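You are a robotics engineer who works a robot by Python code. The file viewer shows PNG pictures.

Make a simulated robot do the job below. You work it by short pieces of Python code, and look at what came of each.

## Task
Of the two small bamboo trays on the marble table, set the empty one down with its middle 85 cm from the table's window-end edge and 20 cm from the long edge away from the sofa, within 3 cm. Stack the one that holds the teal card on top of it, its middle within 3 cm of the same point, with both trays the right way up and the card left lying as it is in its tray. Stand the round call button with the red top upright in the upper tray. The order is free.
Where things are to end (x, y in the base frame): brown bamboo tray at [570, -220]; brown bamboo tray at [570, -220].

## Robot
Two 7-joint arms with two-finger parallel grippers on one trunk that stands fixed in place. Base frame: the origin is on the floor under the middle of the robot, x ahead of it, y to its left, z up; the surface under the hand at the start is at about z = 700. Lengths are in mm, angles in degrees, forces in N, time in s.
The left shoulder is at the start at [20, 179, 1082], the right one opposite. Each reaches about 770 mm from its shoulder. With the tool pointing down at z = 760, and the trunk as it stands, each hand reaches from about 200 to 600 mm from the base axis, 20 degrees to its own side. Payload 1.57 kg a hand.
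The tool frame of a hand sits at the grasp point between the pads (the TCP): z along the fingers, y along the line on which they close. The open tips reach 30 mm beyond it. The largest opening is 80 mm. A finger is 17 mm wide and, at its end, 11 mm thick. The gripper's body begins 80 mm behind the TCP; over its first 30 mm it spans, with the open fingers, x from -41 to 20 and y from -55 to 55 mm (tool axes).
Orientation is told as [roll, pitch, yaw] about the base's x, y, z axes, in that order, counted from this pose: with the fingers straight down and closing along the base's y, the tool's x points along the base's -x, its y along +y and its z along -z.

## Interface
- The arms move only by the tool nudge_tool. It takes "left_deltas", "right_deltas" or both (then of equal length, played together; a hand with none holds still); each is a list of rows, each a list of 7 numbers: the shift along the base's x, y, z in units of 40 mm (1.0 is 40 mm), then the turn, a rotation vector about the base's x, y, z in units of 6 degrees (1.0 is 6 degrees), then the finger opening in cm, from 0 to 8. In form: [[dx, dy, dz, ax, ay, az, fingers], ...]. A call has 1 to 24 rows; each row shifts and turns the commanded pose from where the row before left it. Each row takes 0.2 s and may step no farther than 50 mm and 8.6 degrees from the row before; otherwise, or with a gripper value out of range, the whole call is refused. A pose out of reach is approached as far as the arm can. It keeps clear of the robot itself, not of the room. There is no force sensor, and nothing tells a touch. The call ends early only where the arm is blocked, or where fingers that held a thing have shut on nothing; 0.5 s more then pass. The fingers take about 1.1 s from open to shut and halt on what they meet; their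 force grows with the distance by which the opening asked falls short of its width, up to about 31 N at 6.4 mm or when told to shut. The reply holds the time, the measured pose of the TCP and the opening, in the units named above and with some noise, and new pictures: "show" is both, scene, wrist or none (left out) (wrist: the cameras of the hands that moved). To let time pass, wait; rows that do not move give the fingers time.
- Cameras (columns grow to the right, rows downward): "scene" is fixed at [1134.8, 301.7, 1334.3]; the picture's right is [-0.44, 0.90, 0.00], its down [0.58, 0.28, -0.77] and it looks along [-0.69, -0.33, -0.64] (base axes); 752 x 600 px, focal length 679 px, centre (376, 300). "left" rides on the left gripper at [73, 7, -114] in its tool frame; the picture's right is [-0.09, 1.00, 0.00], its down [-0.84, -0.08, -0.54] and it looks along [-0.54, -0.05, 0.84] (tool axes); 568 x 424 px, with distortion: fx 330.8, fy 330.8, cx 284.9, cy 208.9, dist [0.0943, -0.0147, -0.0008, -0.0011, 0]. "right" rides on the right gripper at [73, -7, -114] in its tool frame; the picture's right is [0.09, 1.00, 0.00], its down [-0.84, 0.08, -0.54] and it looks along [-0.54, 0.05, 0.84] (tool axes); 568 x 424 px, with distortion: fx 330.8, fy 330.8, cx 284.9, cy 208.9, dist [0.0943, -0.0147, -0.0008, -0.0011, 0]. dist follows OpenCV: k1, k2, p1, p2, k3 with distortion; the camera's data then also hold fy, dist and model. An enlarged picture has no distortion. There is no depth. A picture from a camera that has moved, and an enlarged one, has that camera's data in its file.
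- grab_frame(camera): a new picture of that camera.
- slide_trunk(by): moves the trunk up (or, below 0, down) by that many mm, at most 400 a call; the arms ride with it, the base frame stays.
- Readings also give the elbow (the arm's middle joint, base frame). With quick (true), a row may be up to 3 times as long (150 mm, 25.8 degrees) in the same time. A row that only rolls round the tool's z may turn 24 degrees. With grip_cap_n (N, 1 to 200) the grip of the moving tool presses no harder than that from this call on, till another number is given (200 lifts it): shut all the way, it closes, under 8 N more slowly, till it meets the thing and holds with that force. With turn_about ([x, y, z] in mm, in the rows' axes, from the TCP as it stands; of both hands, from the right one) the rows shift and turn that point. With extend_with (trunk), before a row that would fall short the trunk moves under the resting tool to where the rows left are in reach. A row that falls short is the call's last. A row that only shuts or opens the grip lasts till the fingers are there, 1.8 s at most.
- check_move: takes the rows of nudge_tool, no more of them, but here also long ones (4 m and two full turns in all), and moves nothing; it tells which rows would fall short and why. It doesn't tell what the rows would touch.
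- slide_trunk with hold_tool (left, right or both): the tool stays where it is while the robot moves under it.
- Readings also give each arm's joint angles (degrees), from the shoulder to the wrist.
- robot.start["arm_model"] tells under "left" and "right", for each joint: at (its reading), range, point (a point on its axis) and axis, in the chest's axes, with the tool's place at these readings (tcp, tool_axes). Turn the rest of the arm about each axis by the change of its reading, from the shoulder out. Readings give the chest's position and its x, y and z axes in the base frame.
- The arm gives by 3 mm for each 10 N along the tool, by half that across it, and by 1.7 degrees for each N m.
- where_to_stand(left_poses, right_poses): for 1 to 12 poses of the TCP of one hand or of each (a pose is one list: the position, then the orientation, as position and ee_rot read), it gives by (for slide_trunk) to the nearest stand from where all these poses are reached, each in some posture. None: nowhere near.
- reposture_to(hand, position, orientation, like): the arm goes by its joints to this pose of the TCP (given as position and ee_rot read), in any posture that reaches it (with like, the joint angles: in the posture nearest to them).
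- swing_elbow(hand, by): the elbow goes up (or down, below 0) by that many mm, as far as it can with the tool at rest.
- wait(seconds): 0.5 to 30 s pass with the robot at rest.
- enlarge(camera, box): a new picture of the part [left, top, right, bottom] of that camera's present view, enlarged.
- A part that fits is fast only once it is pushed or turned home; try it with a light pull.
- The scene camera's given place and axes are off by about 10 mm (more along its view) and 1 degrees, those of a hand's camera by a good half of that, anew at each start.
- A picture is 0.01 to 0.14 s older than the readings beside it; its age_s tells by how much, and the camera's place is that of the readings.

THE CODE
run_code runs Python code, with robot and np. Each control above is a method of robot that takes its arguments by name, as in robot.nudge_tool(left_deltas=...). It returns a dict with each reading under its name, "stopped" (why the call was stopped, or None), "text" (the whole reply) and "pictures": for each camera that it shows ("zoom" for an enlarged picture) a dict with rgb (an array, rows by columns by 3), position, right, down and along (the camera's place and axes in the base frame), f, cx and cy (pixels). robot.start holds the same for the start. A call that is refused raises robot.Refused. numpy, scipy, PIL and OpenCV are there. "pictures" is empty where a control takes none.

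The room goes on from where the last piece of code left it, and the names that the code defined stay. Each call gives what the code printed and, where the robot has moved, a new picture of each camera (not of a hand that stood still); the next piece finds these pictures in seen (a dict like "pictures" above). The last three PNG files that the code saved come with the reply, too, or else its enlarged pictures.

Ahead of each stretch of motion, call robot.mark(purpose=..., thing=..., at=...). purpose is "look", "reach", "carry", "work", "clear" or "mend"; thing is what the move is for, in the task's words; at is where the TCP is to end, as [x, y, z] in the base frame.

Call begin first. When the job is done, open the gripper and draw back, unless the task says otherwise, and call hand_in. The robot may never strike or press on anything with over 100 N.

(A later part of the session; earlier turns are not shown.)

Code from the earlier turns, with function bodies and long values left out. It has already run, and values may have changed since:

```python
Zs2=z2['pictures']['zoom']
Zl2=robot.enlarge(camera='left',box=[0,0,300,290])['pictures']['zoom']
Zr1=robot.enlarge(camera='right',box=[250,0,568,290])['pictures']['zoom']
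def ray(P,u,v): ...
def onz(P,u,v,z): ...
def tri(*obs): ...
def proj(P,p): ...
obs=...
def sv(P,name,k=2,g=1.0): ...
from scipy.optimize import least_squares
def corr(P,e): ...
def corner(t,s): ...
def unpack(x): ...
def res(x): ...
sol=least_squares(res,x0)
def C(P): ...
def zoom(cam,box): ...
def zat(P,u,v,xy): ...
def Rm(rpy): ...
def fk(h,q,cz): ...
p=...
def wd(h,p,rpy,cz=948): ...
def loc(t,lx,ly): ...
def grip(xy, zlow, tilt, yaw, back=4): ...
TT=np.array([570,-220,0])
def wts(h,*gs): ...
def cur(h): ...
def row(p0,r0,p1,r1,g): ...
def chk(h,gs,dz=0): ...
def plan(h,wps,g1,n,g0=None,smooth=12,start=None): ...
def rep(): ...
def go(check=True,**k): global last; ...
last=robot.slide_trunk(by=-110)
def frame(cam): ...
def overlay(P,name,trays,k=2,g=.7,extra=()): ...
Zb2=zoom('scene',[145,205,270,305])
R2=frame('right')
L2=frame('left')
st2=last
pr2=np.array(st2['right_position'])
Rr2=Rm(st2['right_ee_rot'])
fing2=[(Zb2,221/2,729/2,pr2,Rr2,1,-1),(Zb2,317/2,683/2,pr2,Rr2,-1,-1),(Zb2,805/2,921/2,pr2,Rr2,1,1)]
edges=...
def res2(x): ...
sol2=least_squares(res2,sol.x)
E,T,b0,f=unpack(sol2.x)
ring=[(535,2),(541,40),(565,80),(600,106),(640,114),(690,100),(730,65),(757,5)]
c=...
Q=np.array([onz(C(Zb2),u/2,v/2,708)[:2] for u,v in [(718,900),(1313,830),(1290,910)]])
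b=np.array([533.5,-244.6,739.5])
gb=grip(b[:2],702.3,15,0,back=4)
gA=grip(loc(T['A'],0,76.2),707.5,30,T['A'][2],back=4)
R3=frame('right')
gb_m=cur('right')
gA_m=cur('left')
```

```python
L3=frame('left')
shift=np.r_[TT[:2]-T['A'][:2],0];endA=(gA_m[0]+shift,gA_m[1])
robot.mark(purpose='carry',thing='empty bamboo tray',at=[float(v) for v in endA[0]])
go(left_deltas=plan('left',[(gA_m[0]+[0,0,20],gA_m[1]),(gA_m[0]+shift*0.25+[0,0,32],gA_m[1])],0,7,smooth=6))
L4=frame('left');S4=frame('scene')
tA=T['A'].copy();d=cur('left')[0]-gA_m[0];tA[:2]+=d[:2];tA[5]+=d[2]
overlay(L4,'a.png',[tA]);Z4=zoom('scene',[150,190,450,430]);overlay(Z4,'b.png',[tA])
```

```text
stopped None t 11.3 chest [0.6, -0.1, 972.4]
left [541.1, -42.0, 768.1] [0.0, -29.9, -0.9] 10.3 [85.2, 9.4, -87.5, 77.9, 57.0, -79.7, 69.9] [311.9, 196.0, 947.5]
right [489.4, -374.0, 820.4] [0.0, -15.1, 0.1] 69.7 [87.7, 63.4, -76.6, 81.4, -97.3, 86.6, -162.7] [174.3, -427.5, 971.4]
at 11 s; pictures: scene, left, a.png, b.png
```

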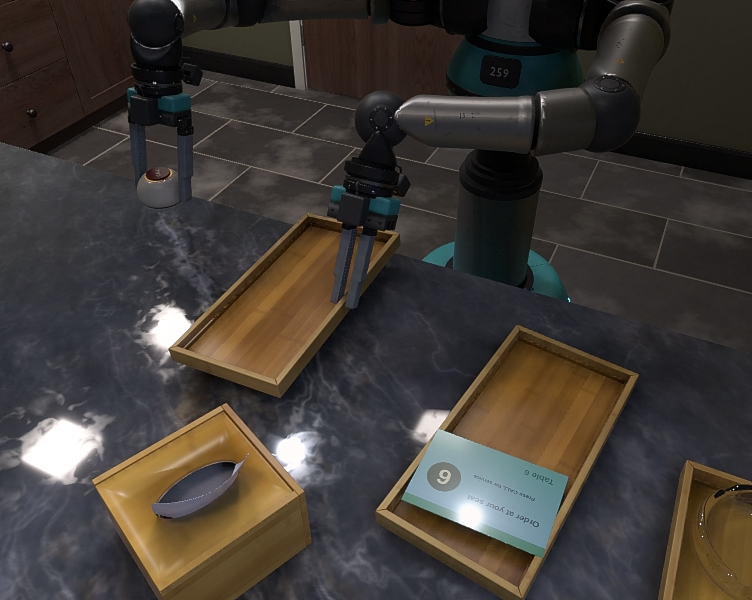

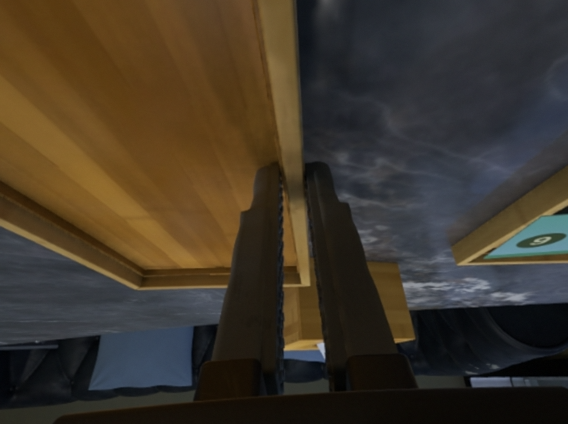

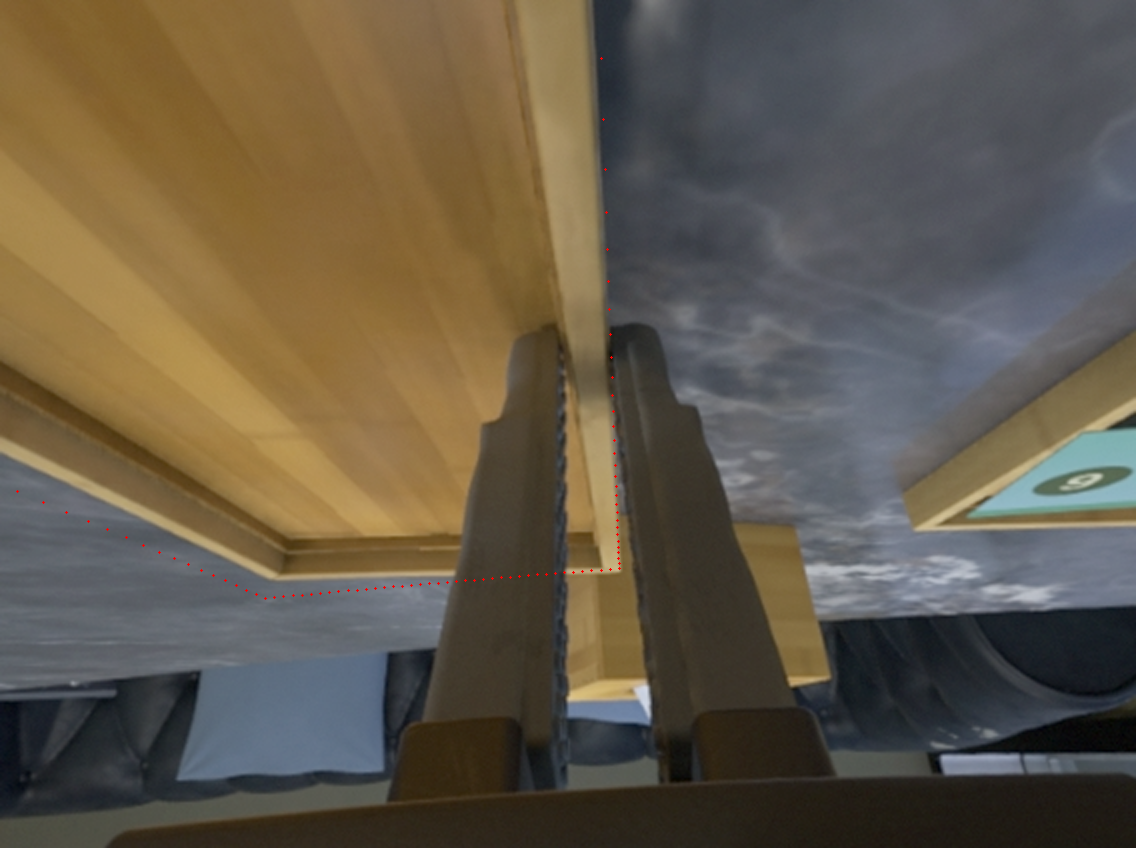

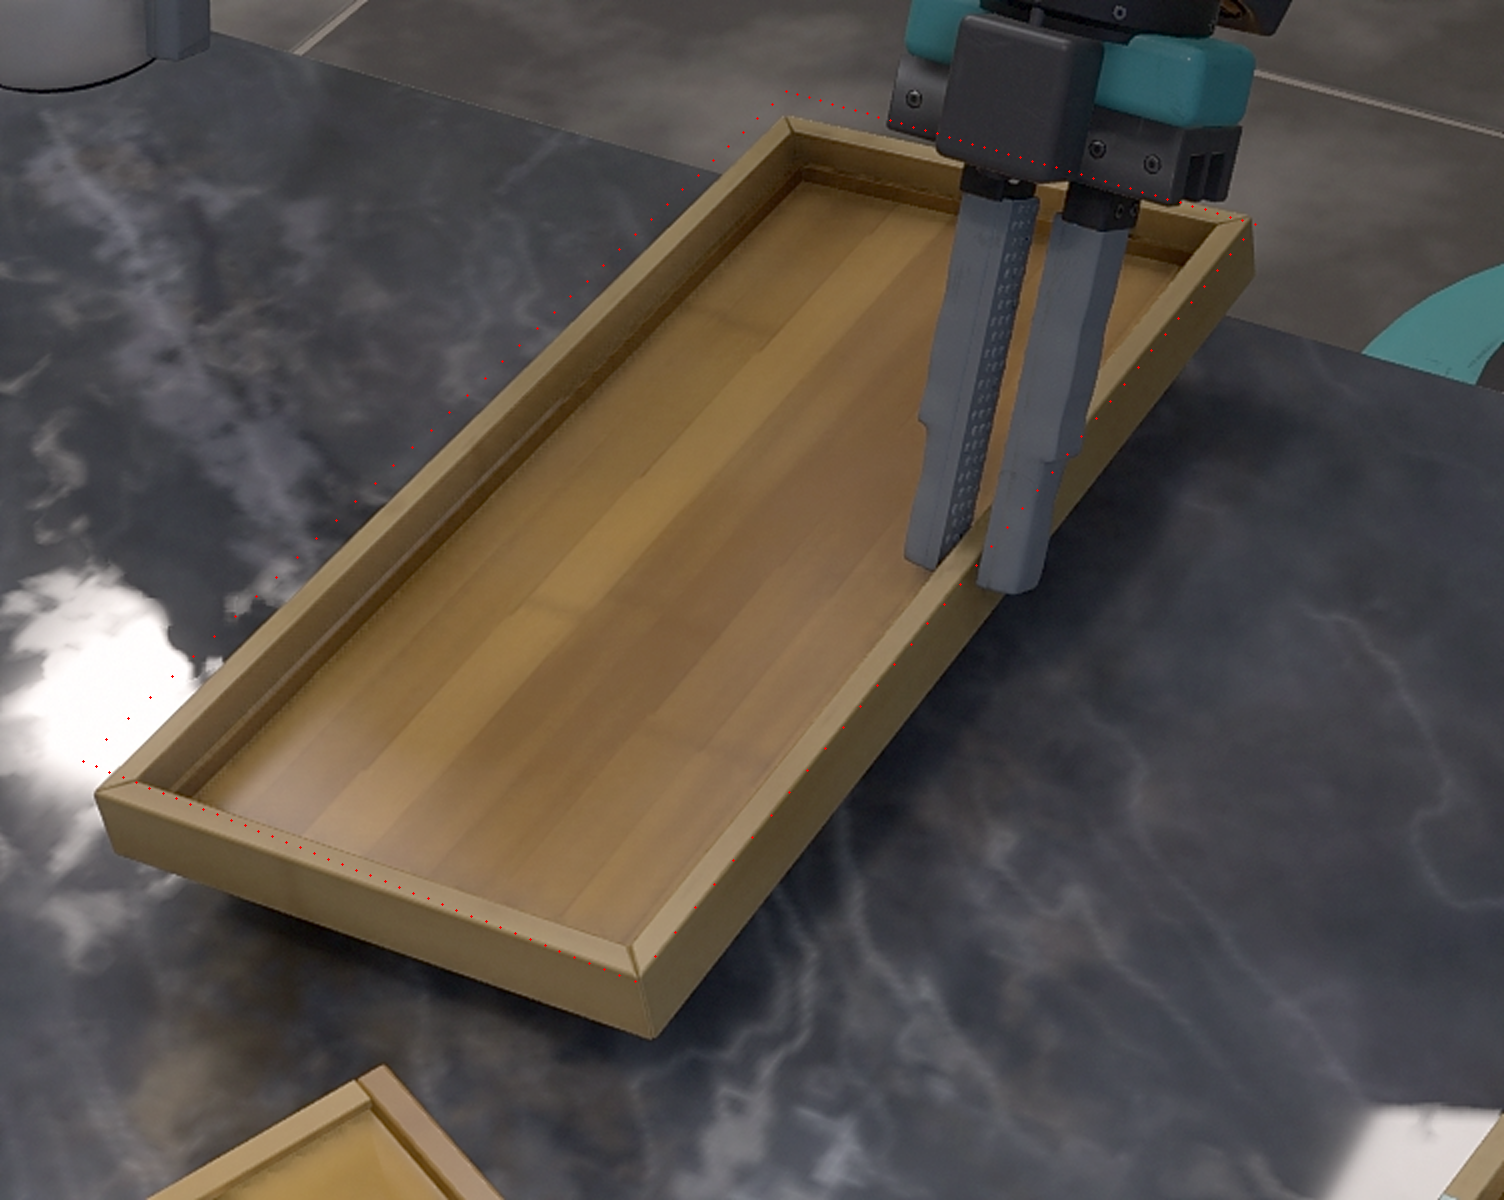

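```python
def fitpose(ob,x0,L=329.1,W=160.4):
    def r(x):
        R=Rm(x[3:]);return np.concatenate([proj(C(P),x[:3]+R.apply([s[0]*L/2,s[1]*W/2,0]))-[u/2,v/2] for P,s,u,v in ob])
    s=least_squares(r,x0);return s.x,s.cost
print(fitpose([(Z4,(-1,-1),787,116),(Z4,(-1,1),1250,217),(Z4,(1,-1),94,794),(Z4,(1,1),638,977),(L4,(1,-1),272,579),(L4,(1,1),620,572)],[550,-120,745,0,0,0]))
go(left_deltas=plan('left',[(endA[0]+[-3,15,31],endA[1]),(endA[0]+[0,0,21],endA[1])],0,7,smooth=6))
L5=frame('left');tA=T['A'].copy();d=cur('left')[0]-gA_m[0];tA[:2]+=d[:2];tA[5]+=d[2]
overlay(L5,'a.png',[tA]);Z5=zoom('scene',[80,180,380,420]);overlay(Z5,'b.png',[tA])
```

```text
(array([ 554.75, -117.37,  746.97,    3.99,    0.07,   -0.55]), np.float64(1.9310006342617543))
stopped None t 13.2 chest [0.6, -0.1, 972.4]
left [555.8, -145.5, 759.2] [-0.5, -30.2, -1.1] 10.3 [83.9, -14.4, -86.1, 46.4, 55.5, -74.6, 63.1] [292.1, 79.6, 946.7]
right [489.3, -374.1, 820.5] [0.0, -15.1, 0.1] 69.7 [87.7, 63.4, -76.6, 81.4, -97.3, 86.6, -162.7] [174.3, -427.5, 971.4]
at 13 s; pictures: scene, left, a.png, b.png
```

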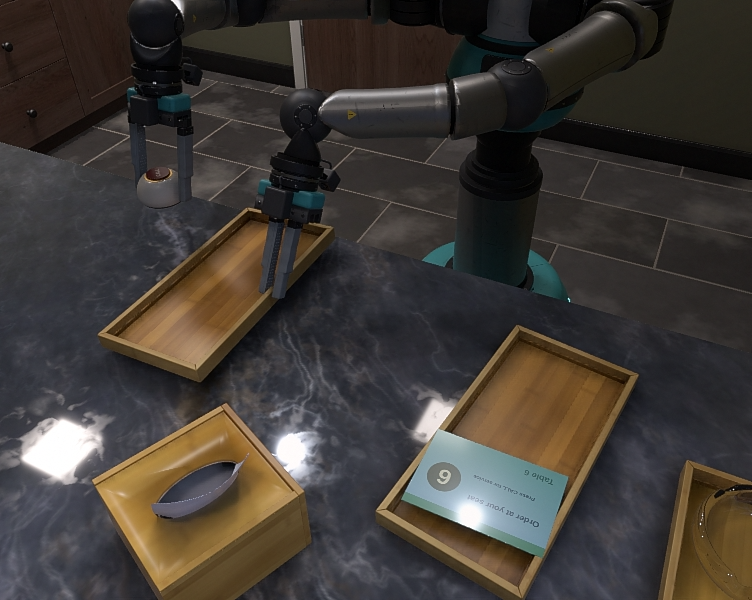

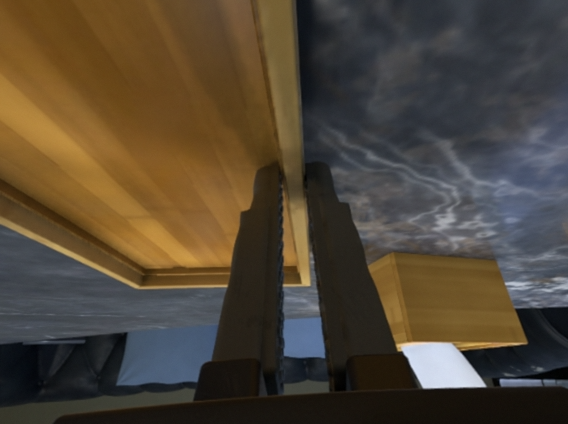

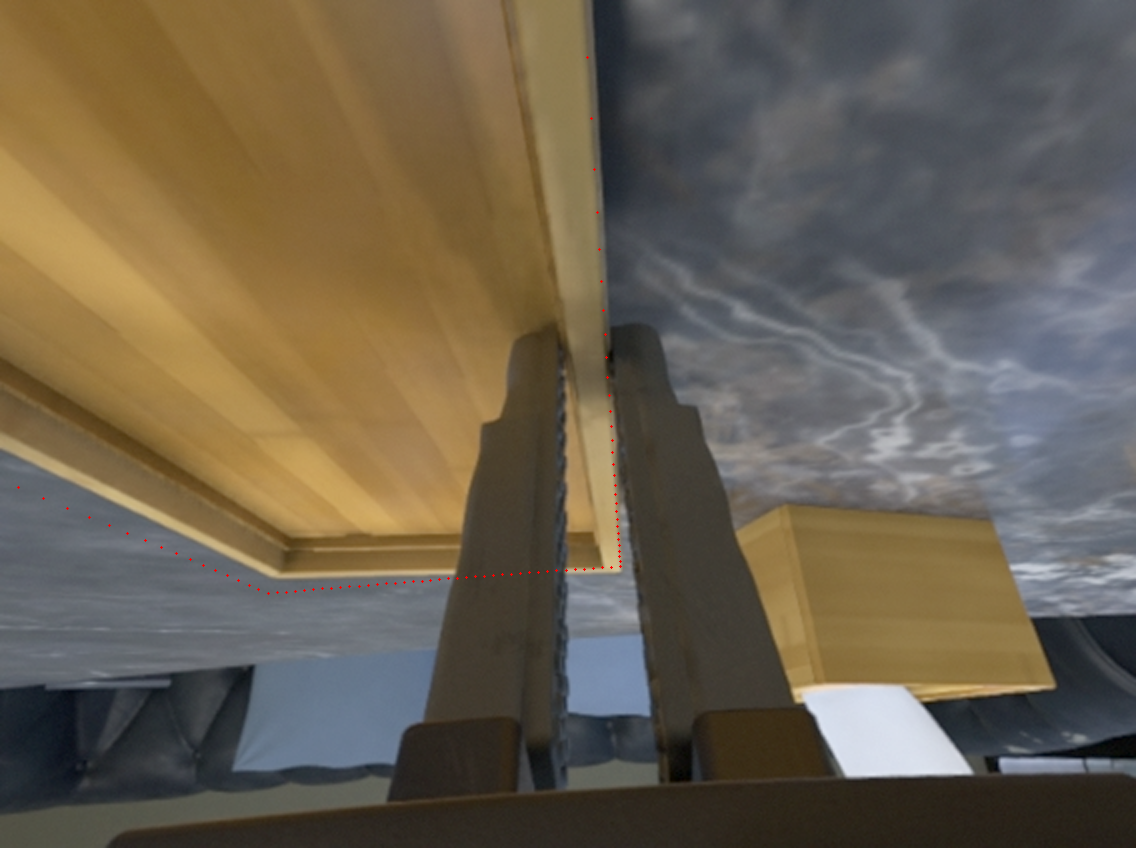

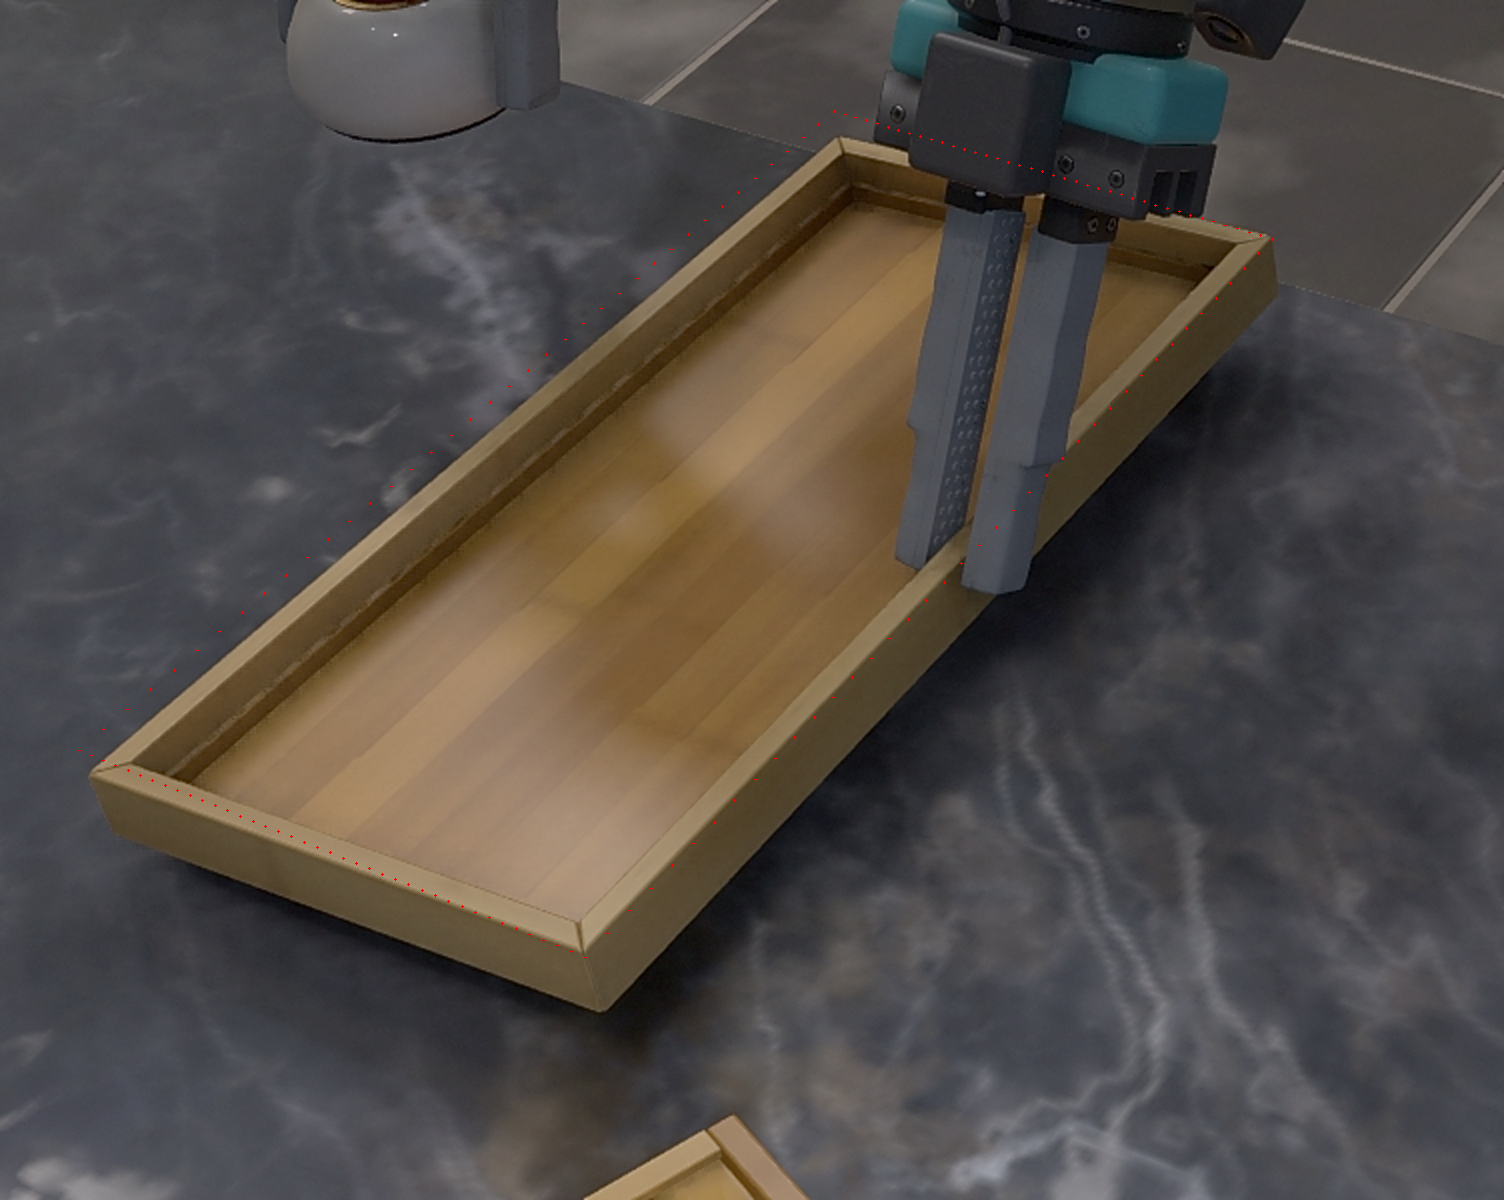

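```python
ok=go(left_deltas=plan('left',[(endA[0]+[0,0,0.2],endA[1])],0,5))
if ok and not last['stopped']:
    robot.mark(purpose='clear',thing='empty bamboo tray',at=[float(v) for v in endA[0]])
    go(check=False,left_deltas=[[0,0,0,0,0,0,3]])
    gB=grip(loc(T['B'],2,75.8),708,30,T['B'][2],back=4);preB=(gB[0]+[-10,1.4,35],gB[1])
    robot.mark(purpose='reach',thing='bamboo tray that holds the teal card',at=[float(v) for v in gB[0]])
    p,r=cur('left')
    go(left_deltas=plan('left',[(p+[-10,0,50],[0,-30,-1]),(preB[0]+[-12,-25,22],gB[1]),preB],3,16,smooth=10))
    L6=frame('left');tA=T['A'].copy();tA[:2]=TT[:2]
    overlay(L6,'a.png',[T['B'],T['card']]);Z6=zoom('scene',[80,180,380,420]);overlay(Z6,'b.png',[tA])
```

```text
stopped None t 14.4 chest [0.5, 0.0, 972.4]
left [557.2, -143.6, 739.5] [-1.2, -30.5, -0.1] 10.3 [81.5, -14.4, -86.9, 45.5, 53.8, -72.4, 64.2] [289.3, 79.8, 935.9]
right [489.3, -374.0, 820.5] [0.0, -15.1, 0.1] 69.7 [87.7, 63.4, -76.6, 81.4, -97.3, 86.6, -162.7] [174.3, -427.5, 971.4]
stopped None t 15.2 chest [0.4, 0.0, 972.4]
left [557.3, -144.1, 739.6] [-0.7, -30.3, -0.4] 30.0 [81.6, -15.1, -86.9, 44.4, 54.0, -72.5, 63.5] [291.9, 77.3, 936.4]
right [489.2, -374.0, 820.5] [0.0, -15.1, 0.1] 69.7 [87.7, 63.4, -76.6, 81.4, -97.3, 86.6, -162.7] [174.3, -427.5, 971.4]
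Traceback (most recent call last):
  File "code21", line 9, in <module>
    go(left_deltas=plan('left',[(p+[-10,0,50],[0,-30,-1]),(preB[0]+[-12,-25,22],gB[1]),preB],3,16,smooth=10))
    ~~^^^^^^^^^^^^^^^^^^^^^^^^^^^^^^^^^^^^^^^^^^^^^^^^^^^^^^^^^^^^^^^^^^^^^^^^^^^^^^^^^^^^^^^^^^^^^^^^^^^^^^^
  File "code14", line 28, in go
    last=robot.nudge_tool(**k);rep();return True
Refused: row 8 steps farther than a row can; nothing moved
at 15 s; pictures: scene, left
```

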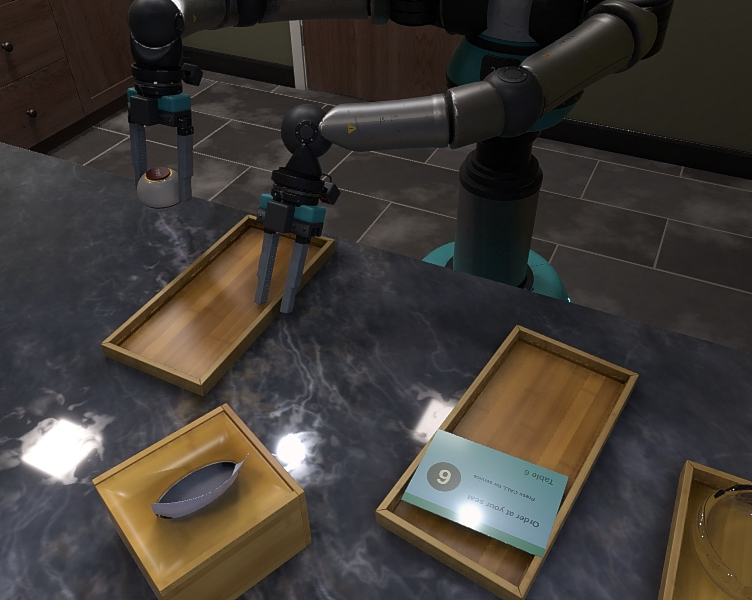

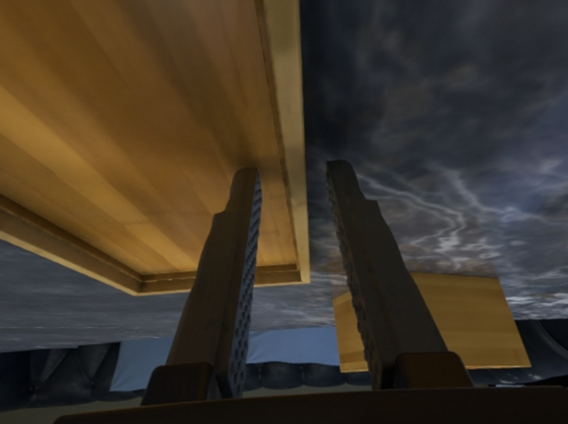

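```python
go(left_deltas=plan('left',[(p+[-10,0,50],[0,-30,-1]),(preB[0]+[-12,-25,22],gB[1]),preB],3,18,smooth=10))
L6=frame('left');tA=T['A'].copy();tA[:2]=TT[:2]
overlay(L6,'a.png',[T['B'],T['card']]);Z6=zoom('scene',[80,180,380,420]);overlay(Z6,'b.png',[tA])
```

```text
stopped None t 19.3 chest [-0.3, -0.3, 971.0]
left [636.0, 304.4, 773.2] [0.3, -30.1, -8.0] 30.0 [83.0, 39.3, -77.8, 51.2, 78.9, -62.5, 3.6] [262.4, 342.2, 945.3]
right [489.2, -374.0, 820.6] [0.0, -15.1, 0.1] 69.7 [89.0, 63.4, -78.1, 81.3, -96.6, 86.5, -162.7] [176.8, -430.8, 976.3]
at 19 s; pictures: scene, left, a.png, b.png
```

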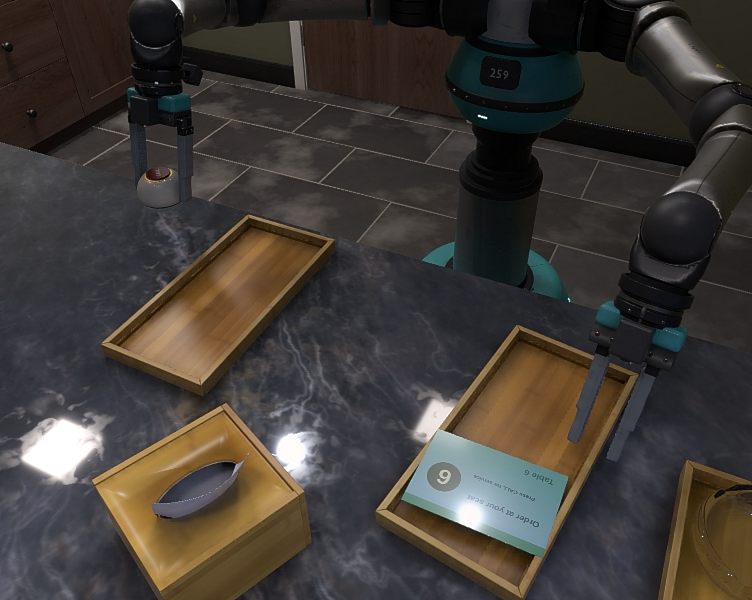

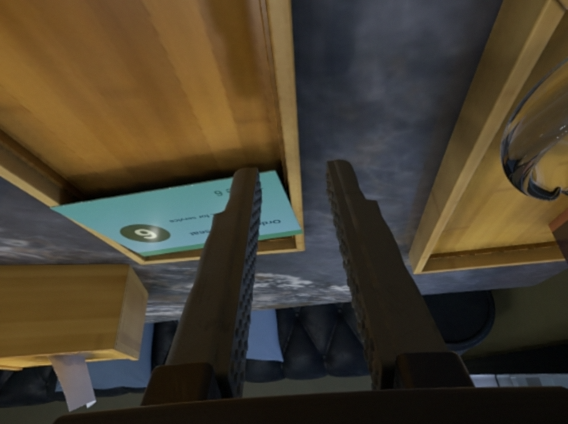

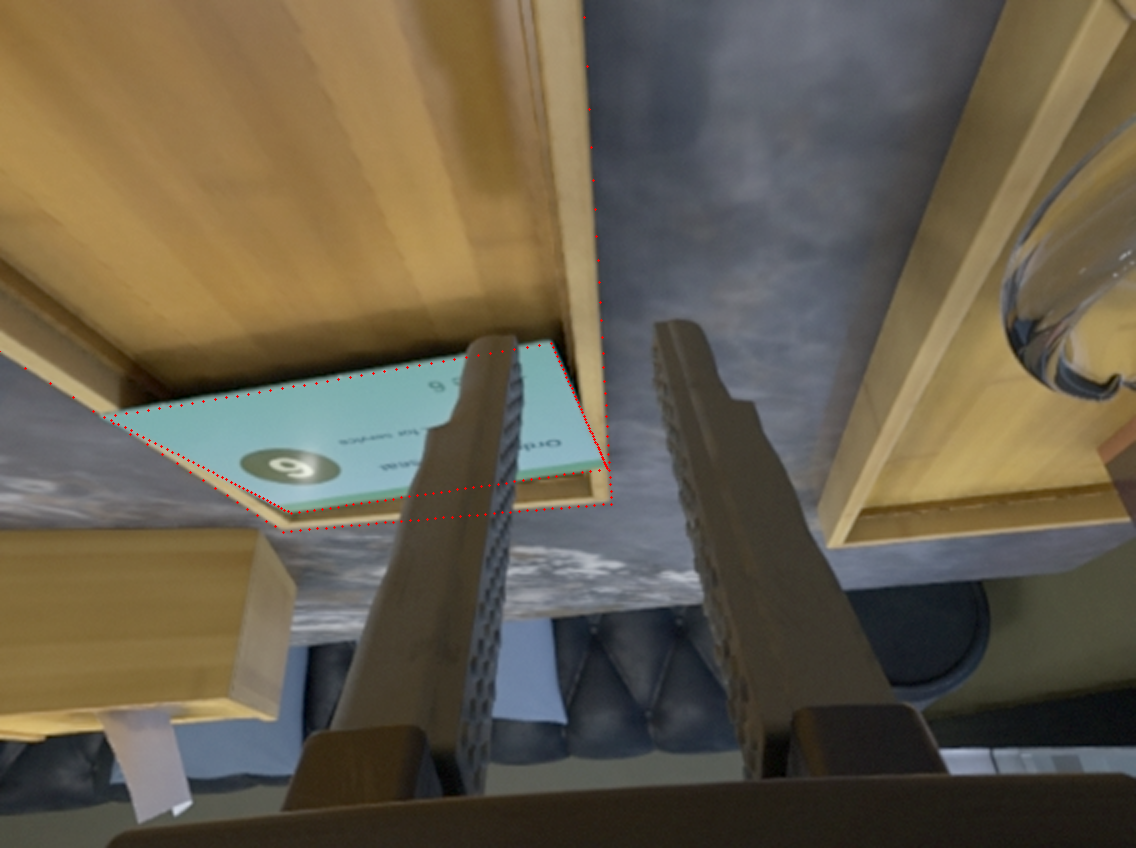

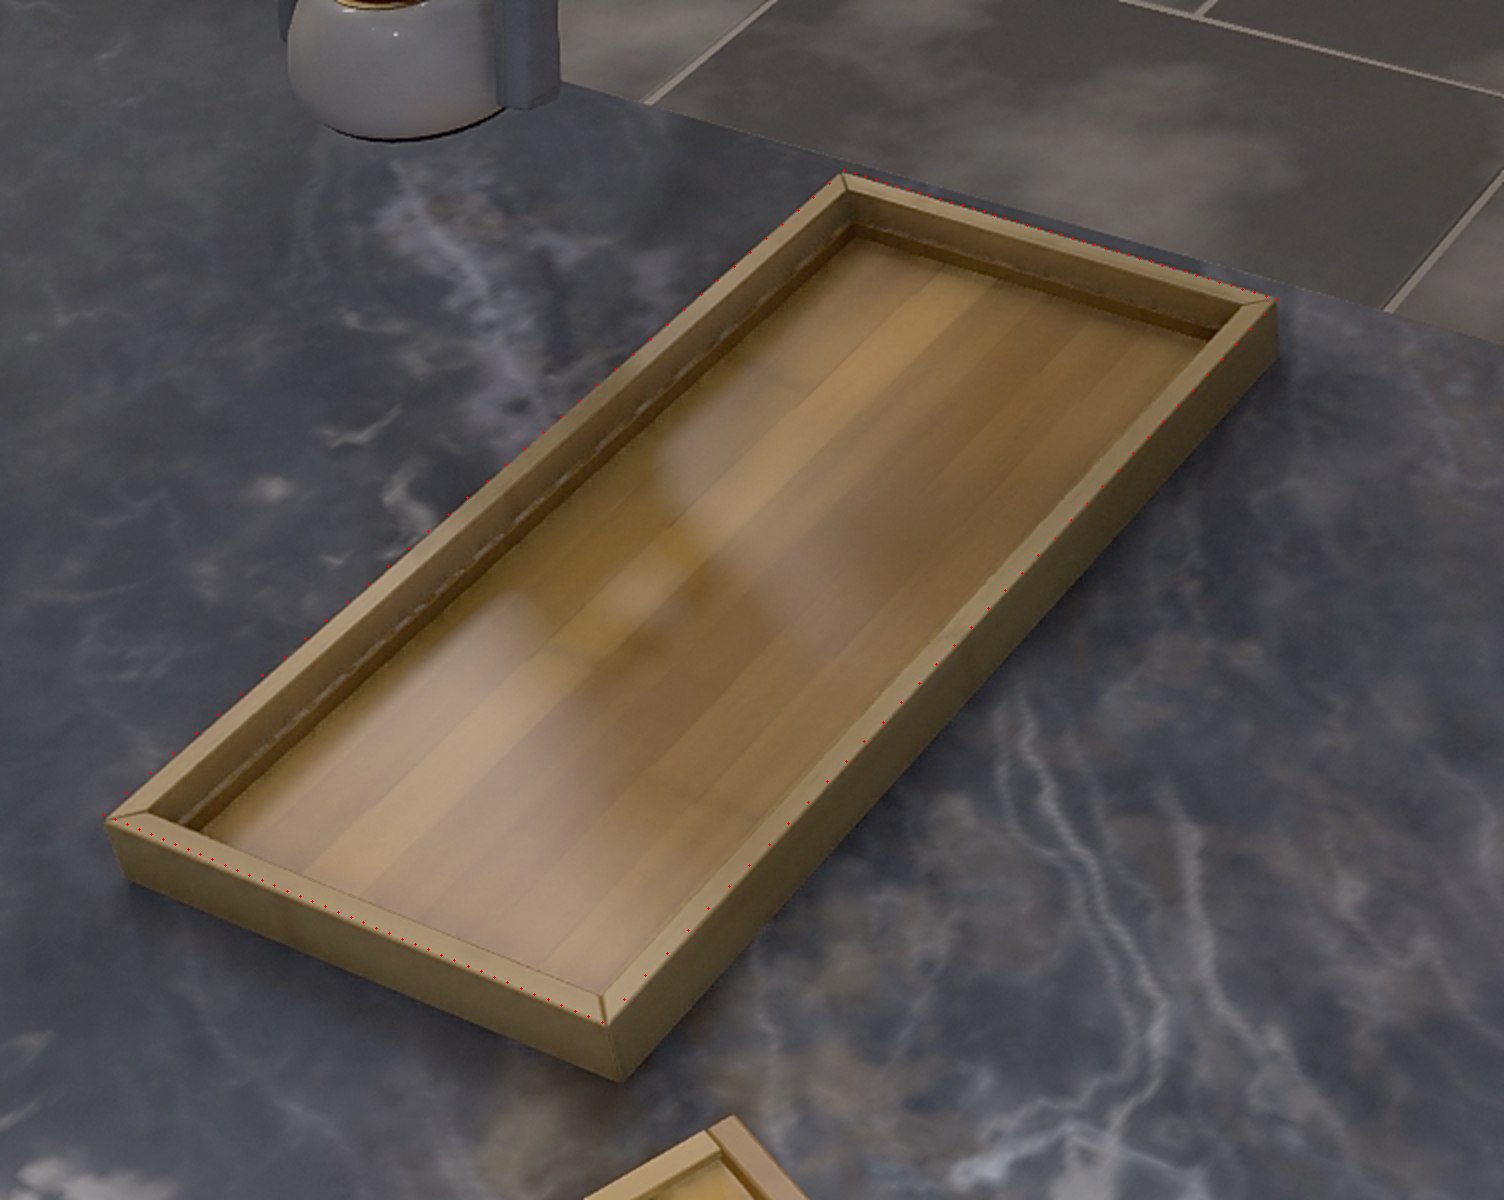

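```python
cs=np.array([onz(C(Z6),u/2,v/2,720.3) for u,v in [(843,172),(1277,297),(105,822),(607,1025)]])
A2=cs.mean(0);ax=cs[2]+cs[3]-cs[0]-cs[1];A2yaw=np.degrees(np.arctan2(ax[1],ax[0]));print(A2,A2yaw)
gB=grip(loc(T['B'],2,75.4),707.4,30,T['B'][2],back=4)
ok=go(left_deltas=plan('left',[gB],3,4))
if ok and not last['stopped'] and np.linalg.norm(cur('left')[0]-gB[0])<2.5:
    go(check=False,left_deltas=[[0,0,0,0,0,0,0]])
gB_m=cur('left');L7=frame('left');overlay(L7,'a.png',[T['B'],T['card']])
```

```text
[ 570.73 -218.93  720.3 ] -0.5061215169517127
stopped None t 20.6 chest [-0.3, -0.4, 971.0]
left [645.4, 302.5, 737.9] [-0.1, -29.7, -7.9] 30.0 [79.7, 34.9, -76.9, 43.1, 79.4, -59.0, -0.7] [271.7, 320.9, 934.0]
right [489.2, -374.1, 820.6] [0.0, -15.1, 0.1] 69.7 [89.0, 63.4, -78.1, 81.3, -96.6, 86.5, -162.7] [176.8, -430.8, 976.3]
stopped None t 21.3 chest [-0.2, -0.3, 971.0]
left [645.4, 302.5, 737.9] [-0.2, -29.7, -7.8] 10.6 [79.7, 34.9, -76.8, 43.0, 79.5, -59.0, -0.7] [271.7, 320.9, 934.0]
right [489.2, -374.0, 820.5] [0.0, -15.1, 0.1] 69.7 [89.0, 63.4, -78.1, 81.3, -96.6, 86.5, -162.7] [176.8, -430.8, 976.3]
at 21 s; pictures: scene, left, a.png
```

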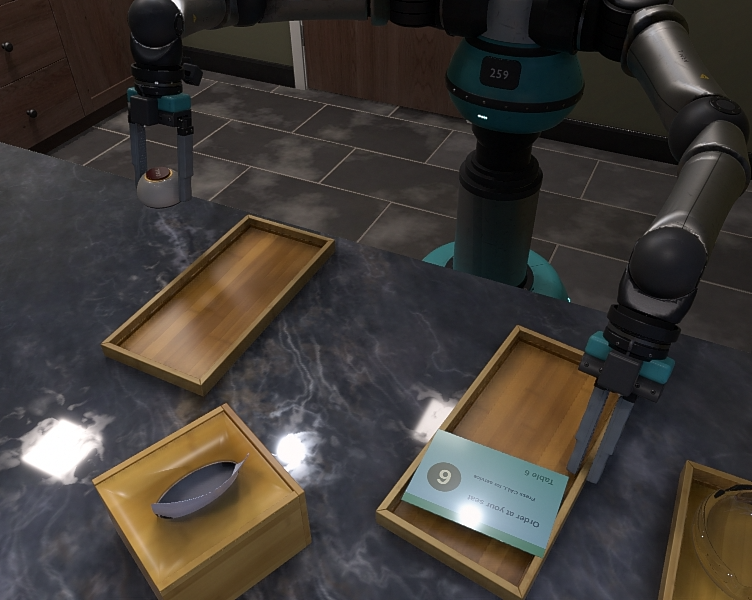

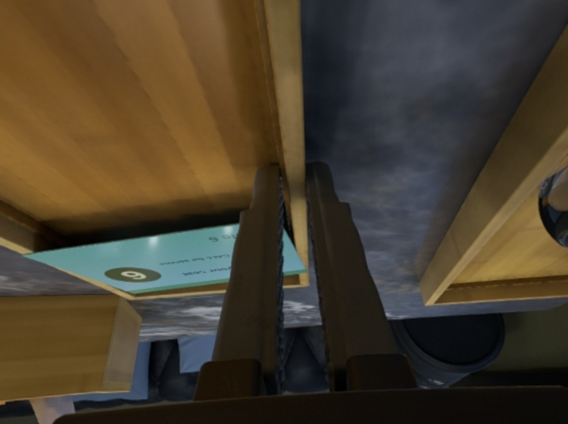

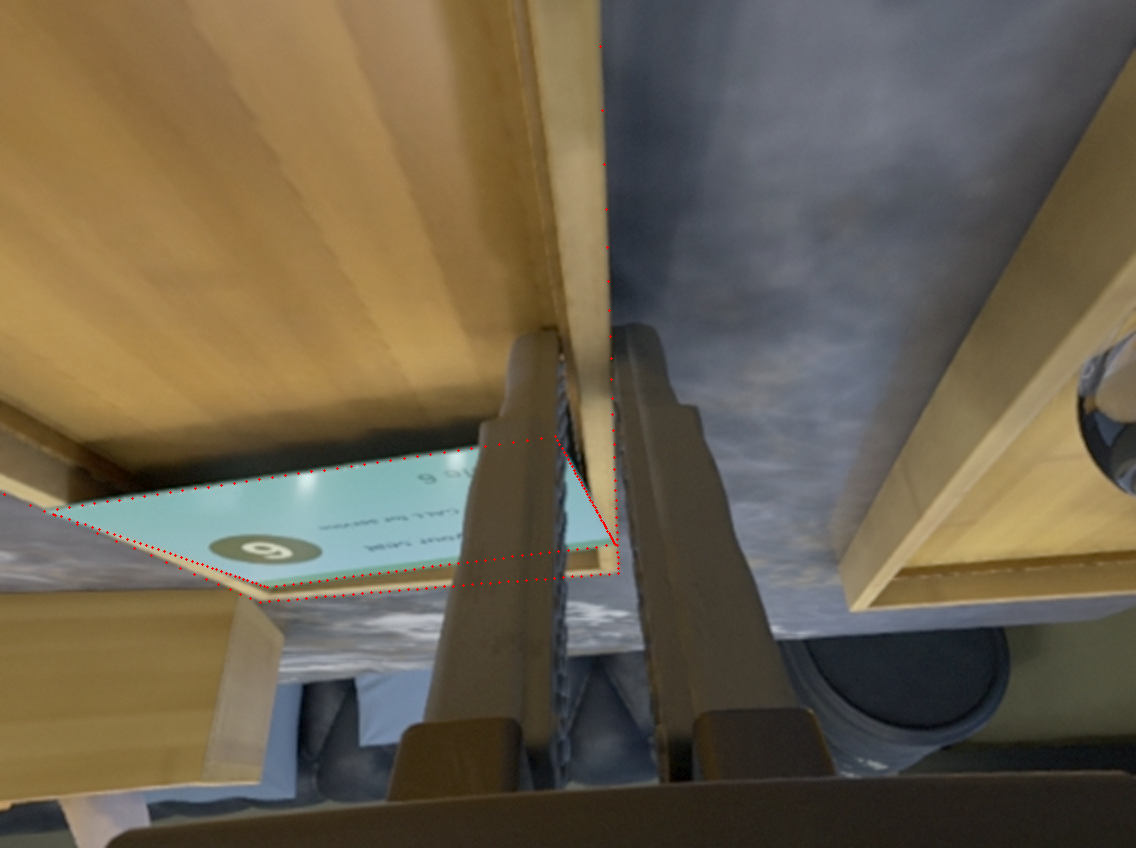

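```python
gp=np.r_[loc(T['B'],2,75.4),714]
def handB(xy,dz,yaw,roll,pitch=0):
    D=Rm([roll,pitch,yaw])*Rm([0,0,T['B'][2]]).inv()
    q=np.r_[loc([xy[0],xy[1],yaw],2,75.4),714+dz]
    return q+D.apply(gB_m[0]-gp),(D*Rm(gB_m[1])).as_euler('xyz',degrees=True)
endB=handB(A2,21,A2yaw,0)
robot.mark(purpose='carry',thing='bamboo tray that holds the teal card',at=[float(v) for v in endB[0]])
B=T['B'];w1=handB(B,18,B[2],-3.5);w2=handB([628,210],42,-7,-3.5)
go(left_deltas=plan('left',[w1,w2],0,8,smooth=6))
tB=B.copy();tB[:3]=[628,210,-7];tB[5]=720.6+42
L8=frame('left');overlay(L8,'a.png',[tB]);Z8=zoom('scene',[345,270,715,565]);overlay(Z8,'b.png',[tB])
```

```text
stopped None t 23.2 chest [-0.3, 0.1, 973.0]
left [625.4, 288.1, 778.6] [-4.2, -29.9, -5.3] 10.8 [82.9, 41.5, -77.8, 56.6, 81.0, -63.1, 7.9] [252.9, 351.5, 947.7]
right [489.3, -374.0, 820.5] [0.0, -15.0, 0.1] 69.7 [88.8, 63.5, -78.1, 81.4, -96.7, 86.2, -162.7] [177.2, -429.3, 974.5]
at 23 s; pictures: scene, left, a.png, b.png
```

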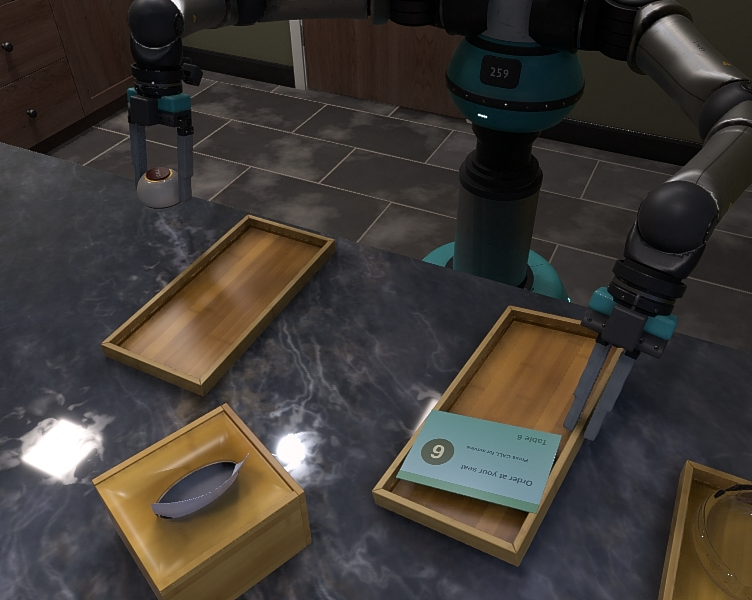

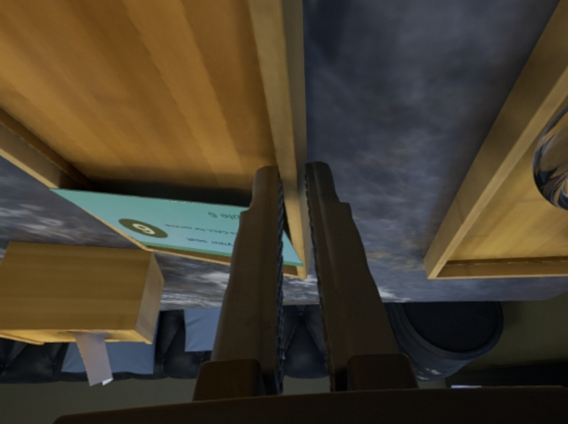

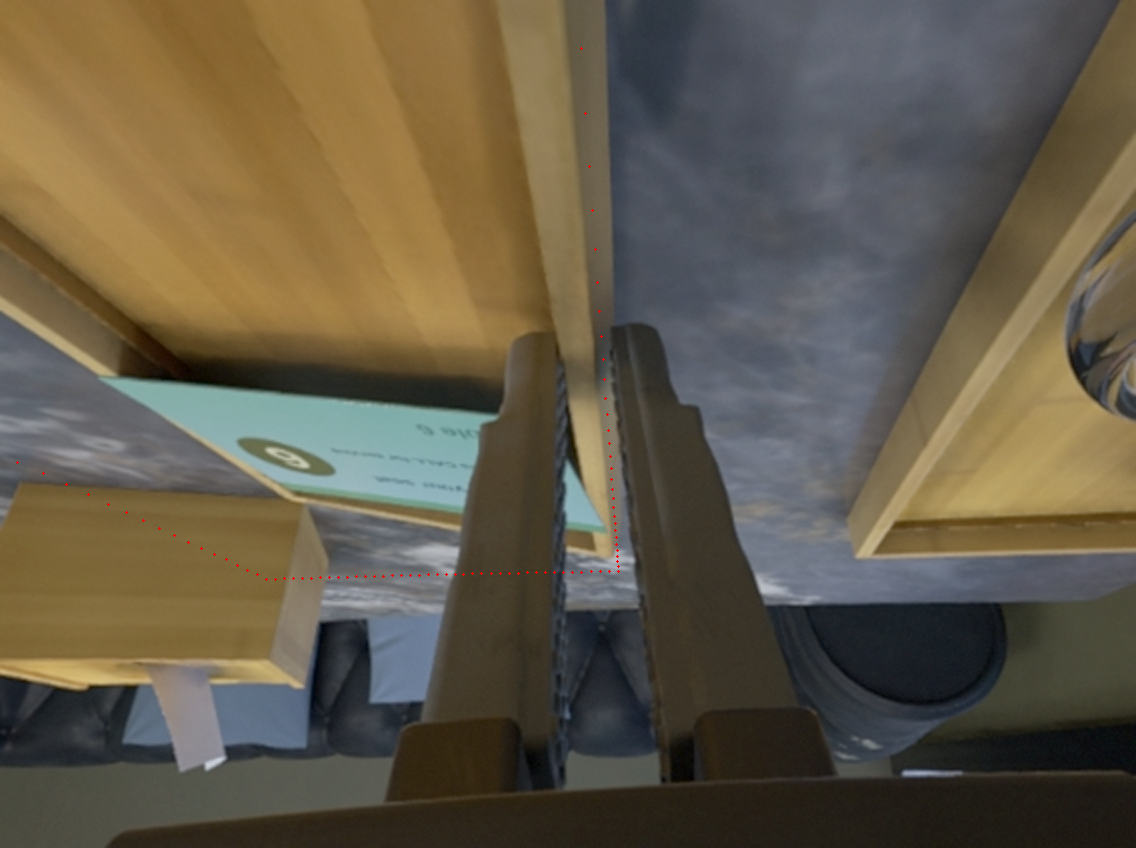

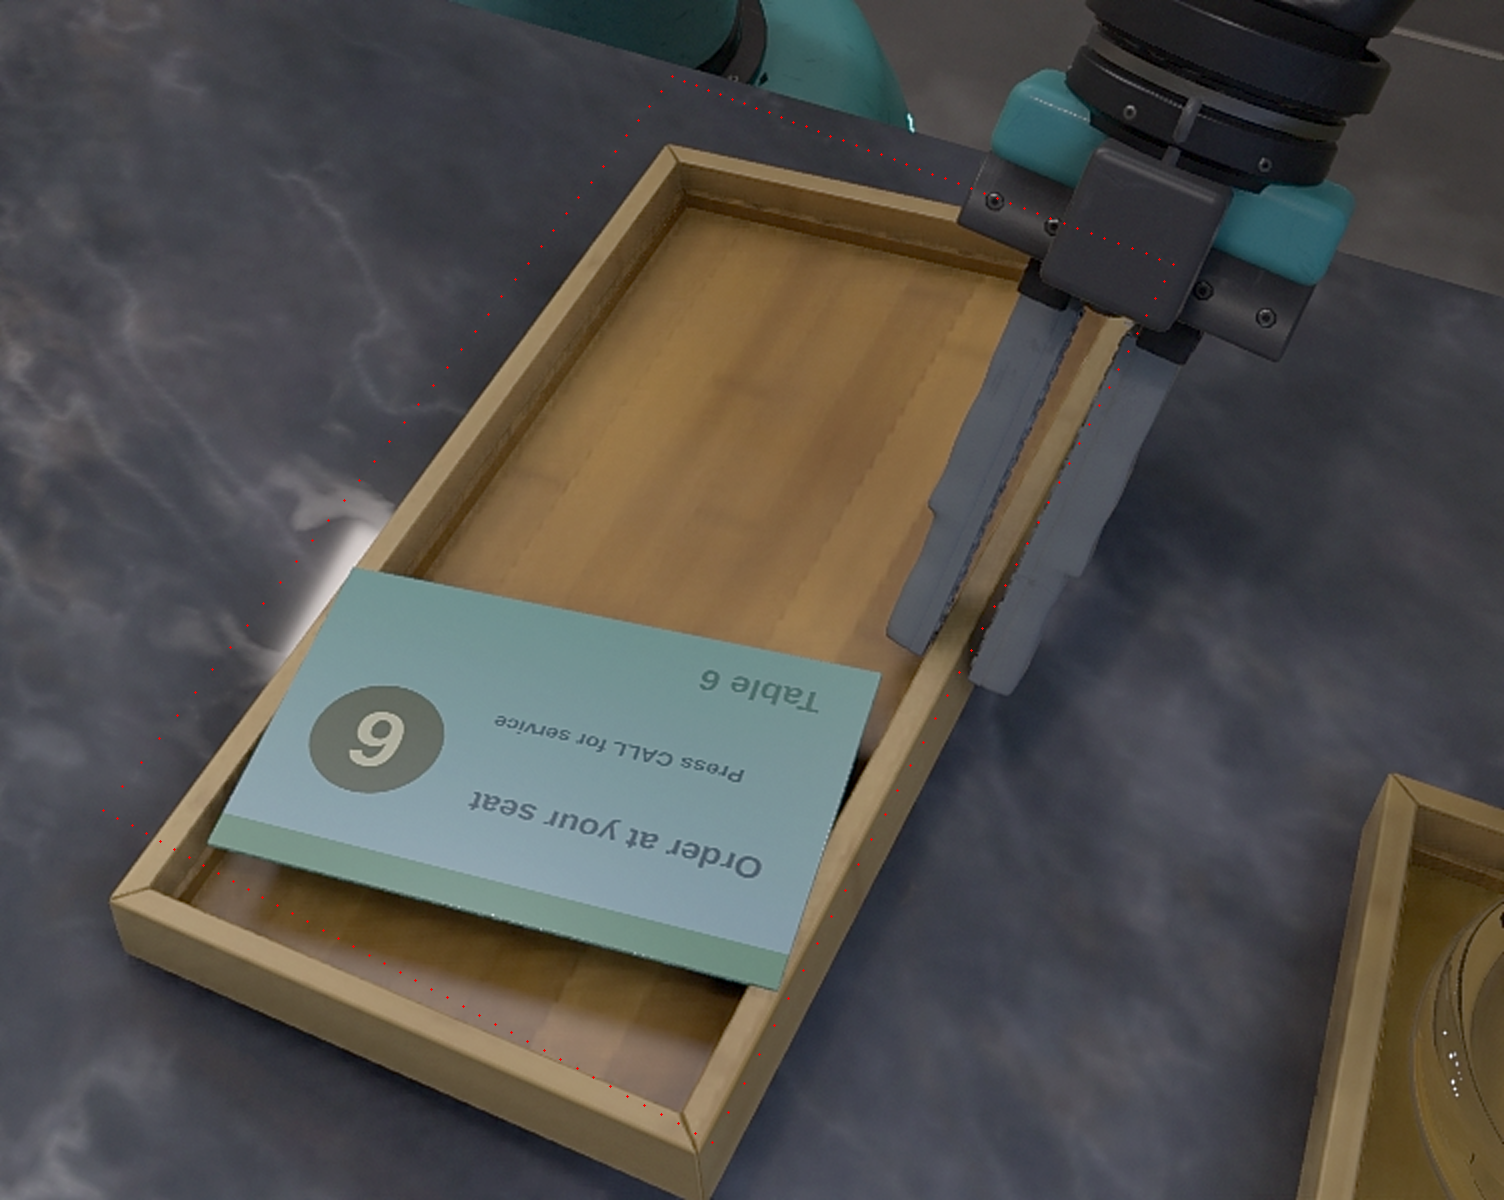

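```python
xB,c=fitpose([(Z8,(-1,-1),669,145),(Z8,(1,-1),110,899),(Z8,(1,1),699,1152),(L8,(1,-1),294,503),(L8,(1,1),611,557)],[628,210,745,10,0,-7]);print(xB,c)
def bottoms(x):
    R=Rm(x[3:]);return {s:(x[:3]+R.apply([s[0]*164.5,s[1]*80,-20.6])).round(1) for s in((-1,-1),(-1,1),(1,-1),(1,1))}
print(bottoms(xB))
def intray(P,u,v,x,h=0.6):
    o,d=ray(C(P),u/2,v/2);R=Rm(x[3:]).inv();o=R.apply(o-x[:3]);d=R.apply(d);return o+d*(h-o[2])/d[2]
print([intray(Z8,u,v,xB) for u,v in[(354,567),(881,674),(208,845),(780,990)]])
xB0=np.array([B[0],B[1],B[5],0,0,B[2]])
print([intray(Zs2,u*2,v*2,xB0) for u,v in[(197,247),(465,345),(121,391),(413,512)]])
def tipsin(x,h='left'):
    p,r=cur(h);w=last[h+'_gripper_width']/2
    for sy in(-1,1):
        for sx in(-1,1): print(sx,sy,Rm(x[3:]).inv().apply(p+Rm(r).apply([sx*8.3,sy*w,-30])-x[:3]))
tipsin(xB)
sv(zoom('scene',[525,375,650,475]),'a.png',2,.6);sv(zoom('left',[220,110,365,220]),'b.png',2,.5)
```

```text
[628.49 210.08 745.82  11.53   1.57  -7.12] 10.111020381514196
{(-1, -1): array([455.1, 156.9, 714.2]), (-1, 1): array([475.4, 312.3, 746.1]), (1, -1): array([781.5, 116.1, 705.1]), (1, 1): array([801.8, 271.6, 737.1])}
[array([ 40.36, -80.39,   0.6 ]), array([19.63, 64.52,  0.6 ]), array([139.89, -66.21,   0.6 ]), array([118.19,  79.2 ,   0.6 ])]
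[array([ 42.06, -78.81,   0.6 ]), array([20.78, 65.31,  0.6 ]), array([139.82, -65.29,   0.6 ]), array([118.92,  80.03,   0.6 ])]
-1 -1 [ -5.05  68.87 -11.08]
1 -1 [ 9.1  71.05 -2.68]
-1 1 [ -4.98  79.3  -13.9 ]
1 1 [ 9.17 81.48 -5.5 ]
at 23 s; pictures: a.png, b.png
```

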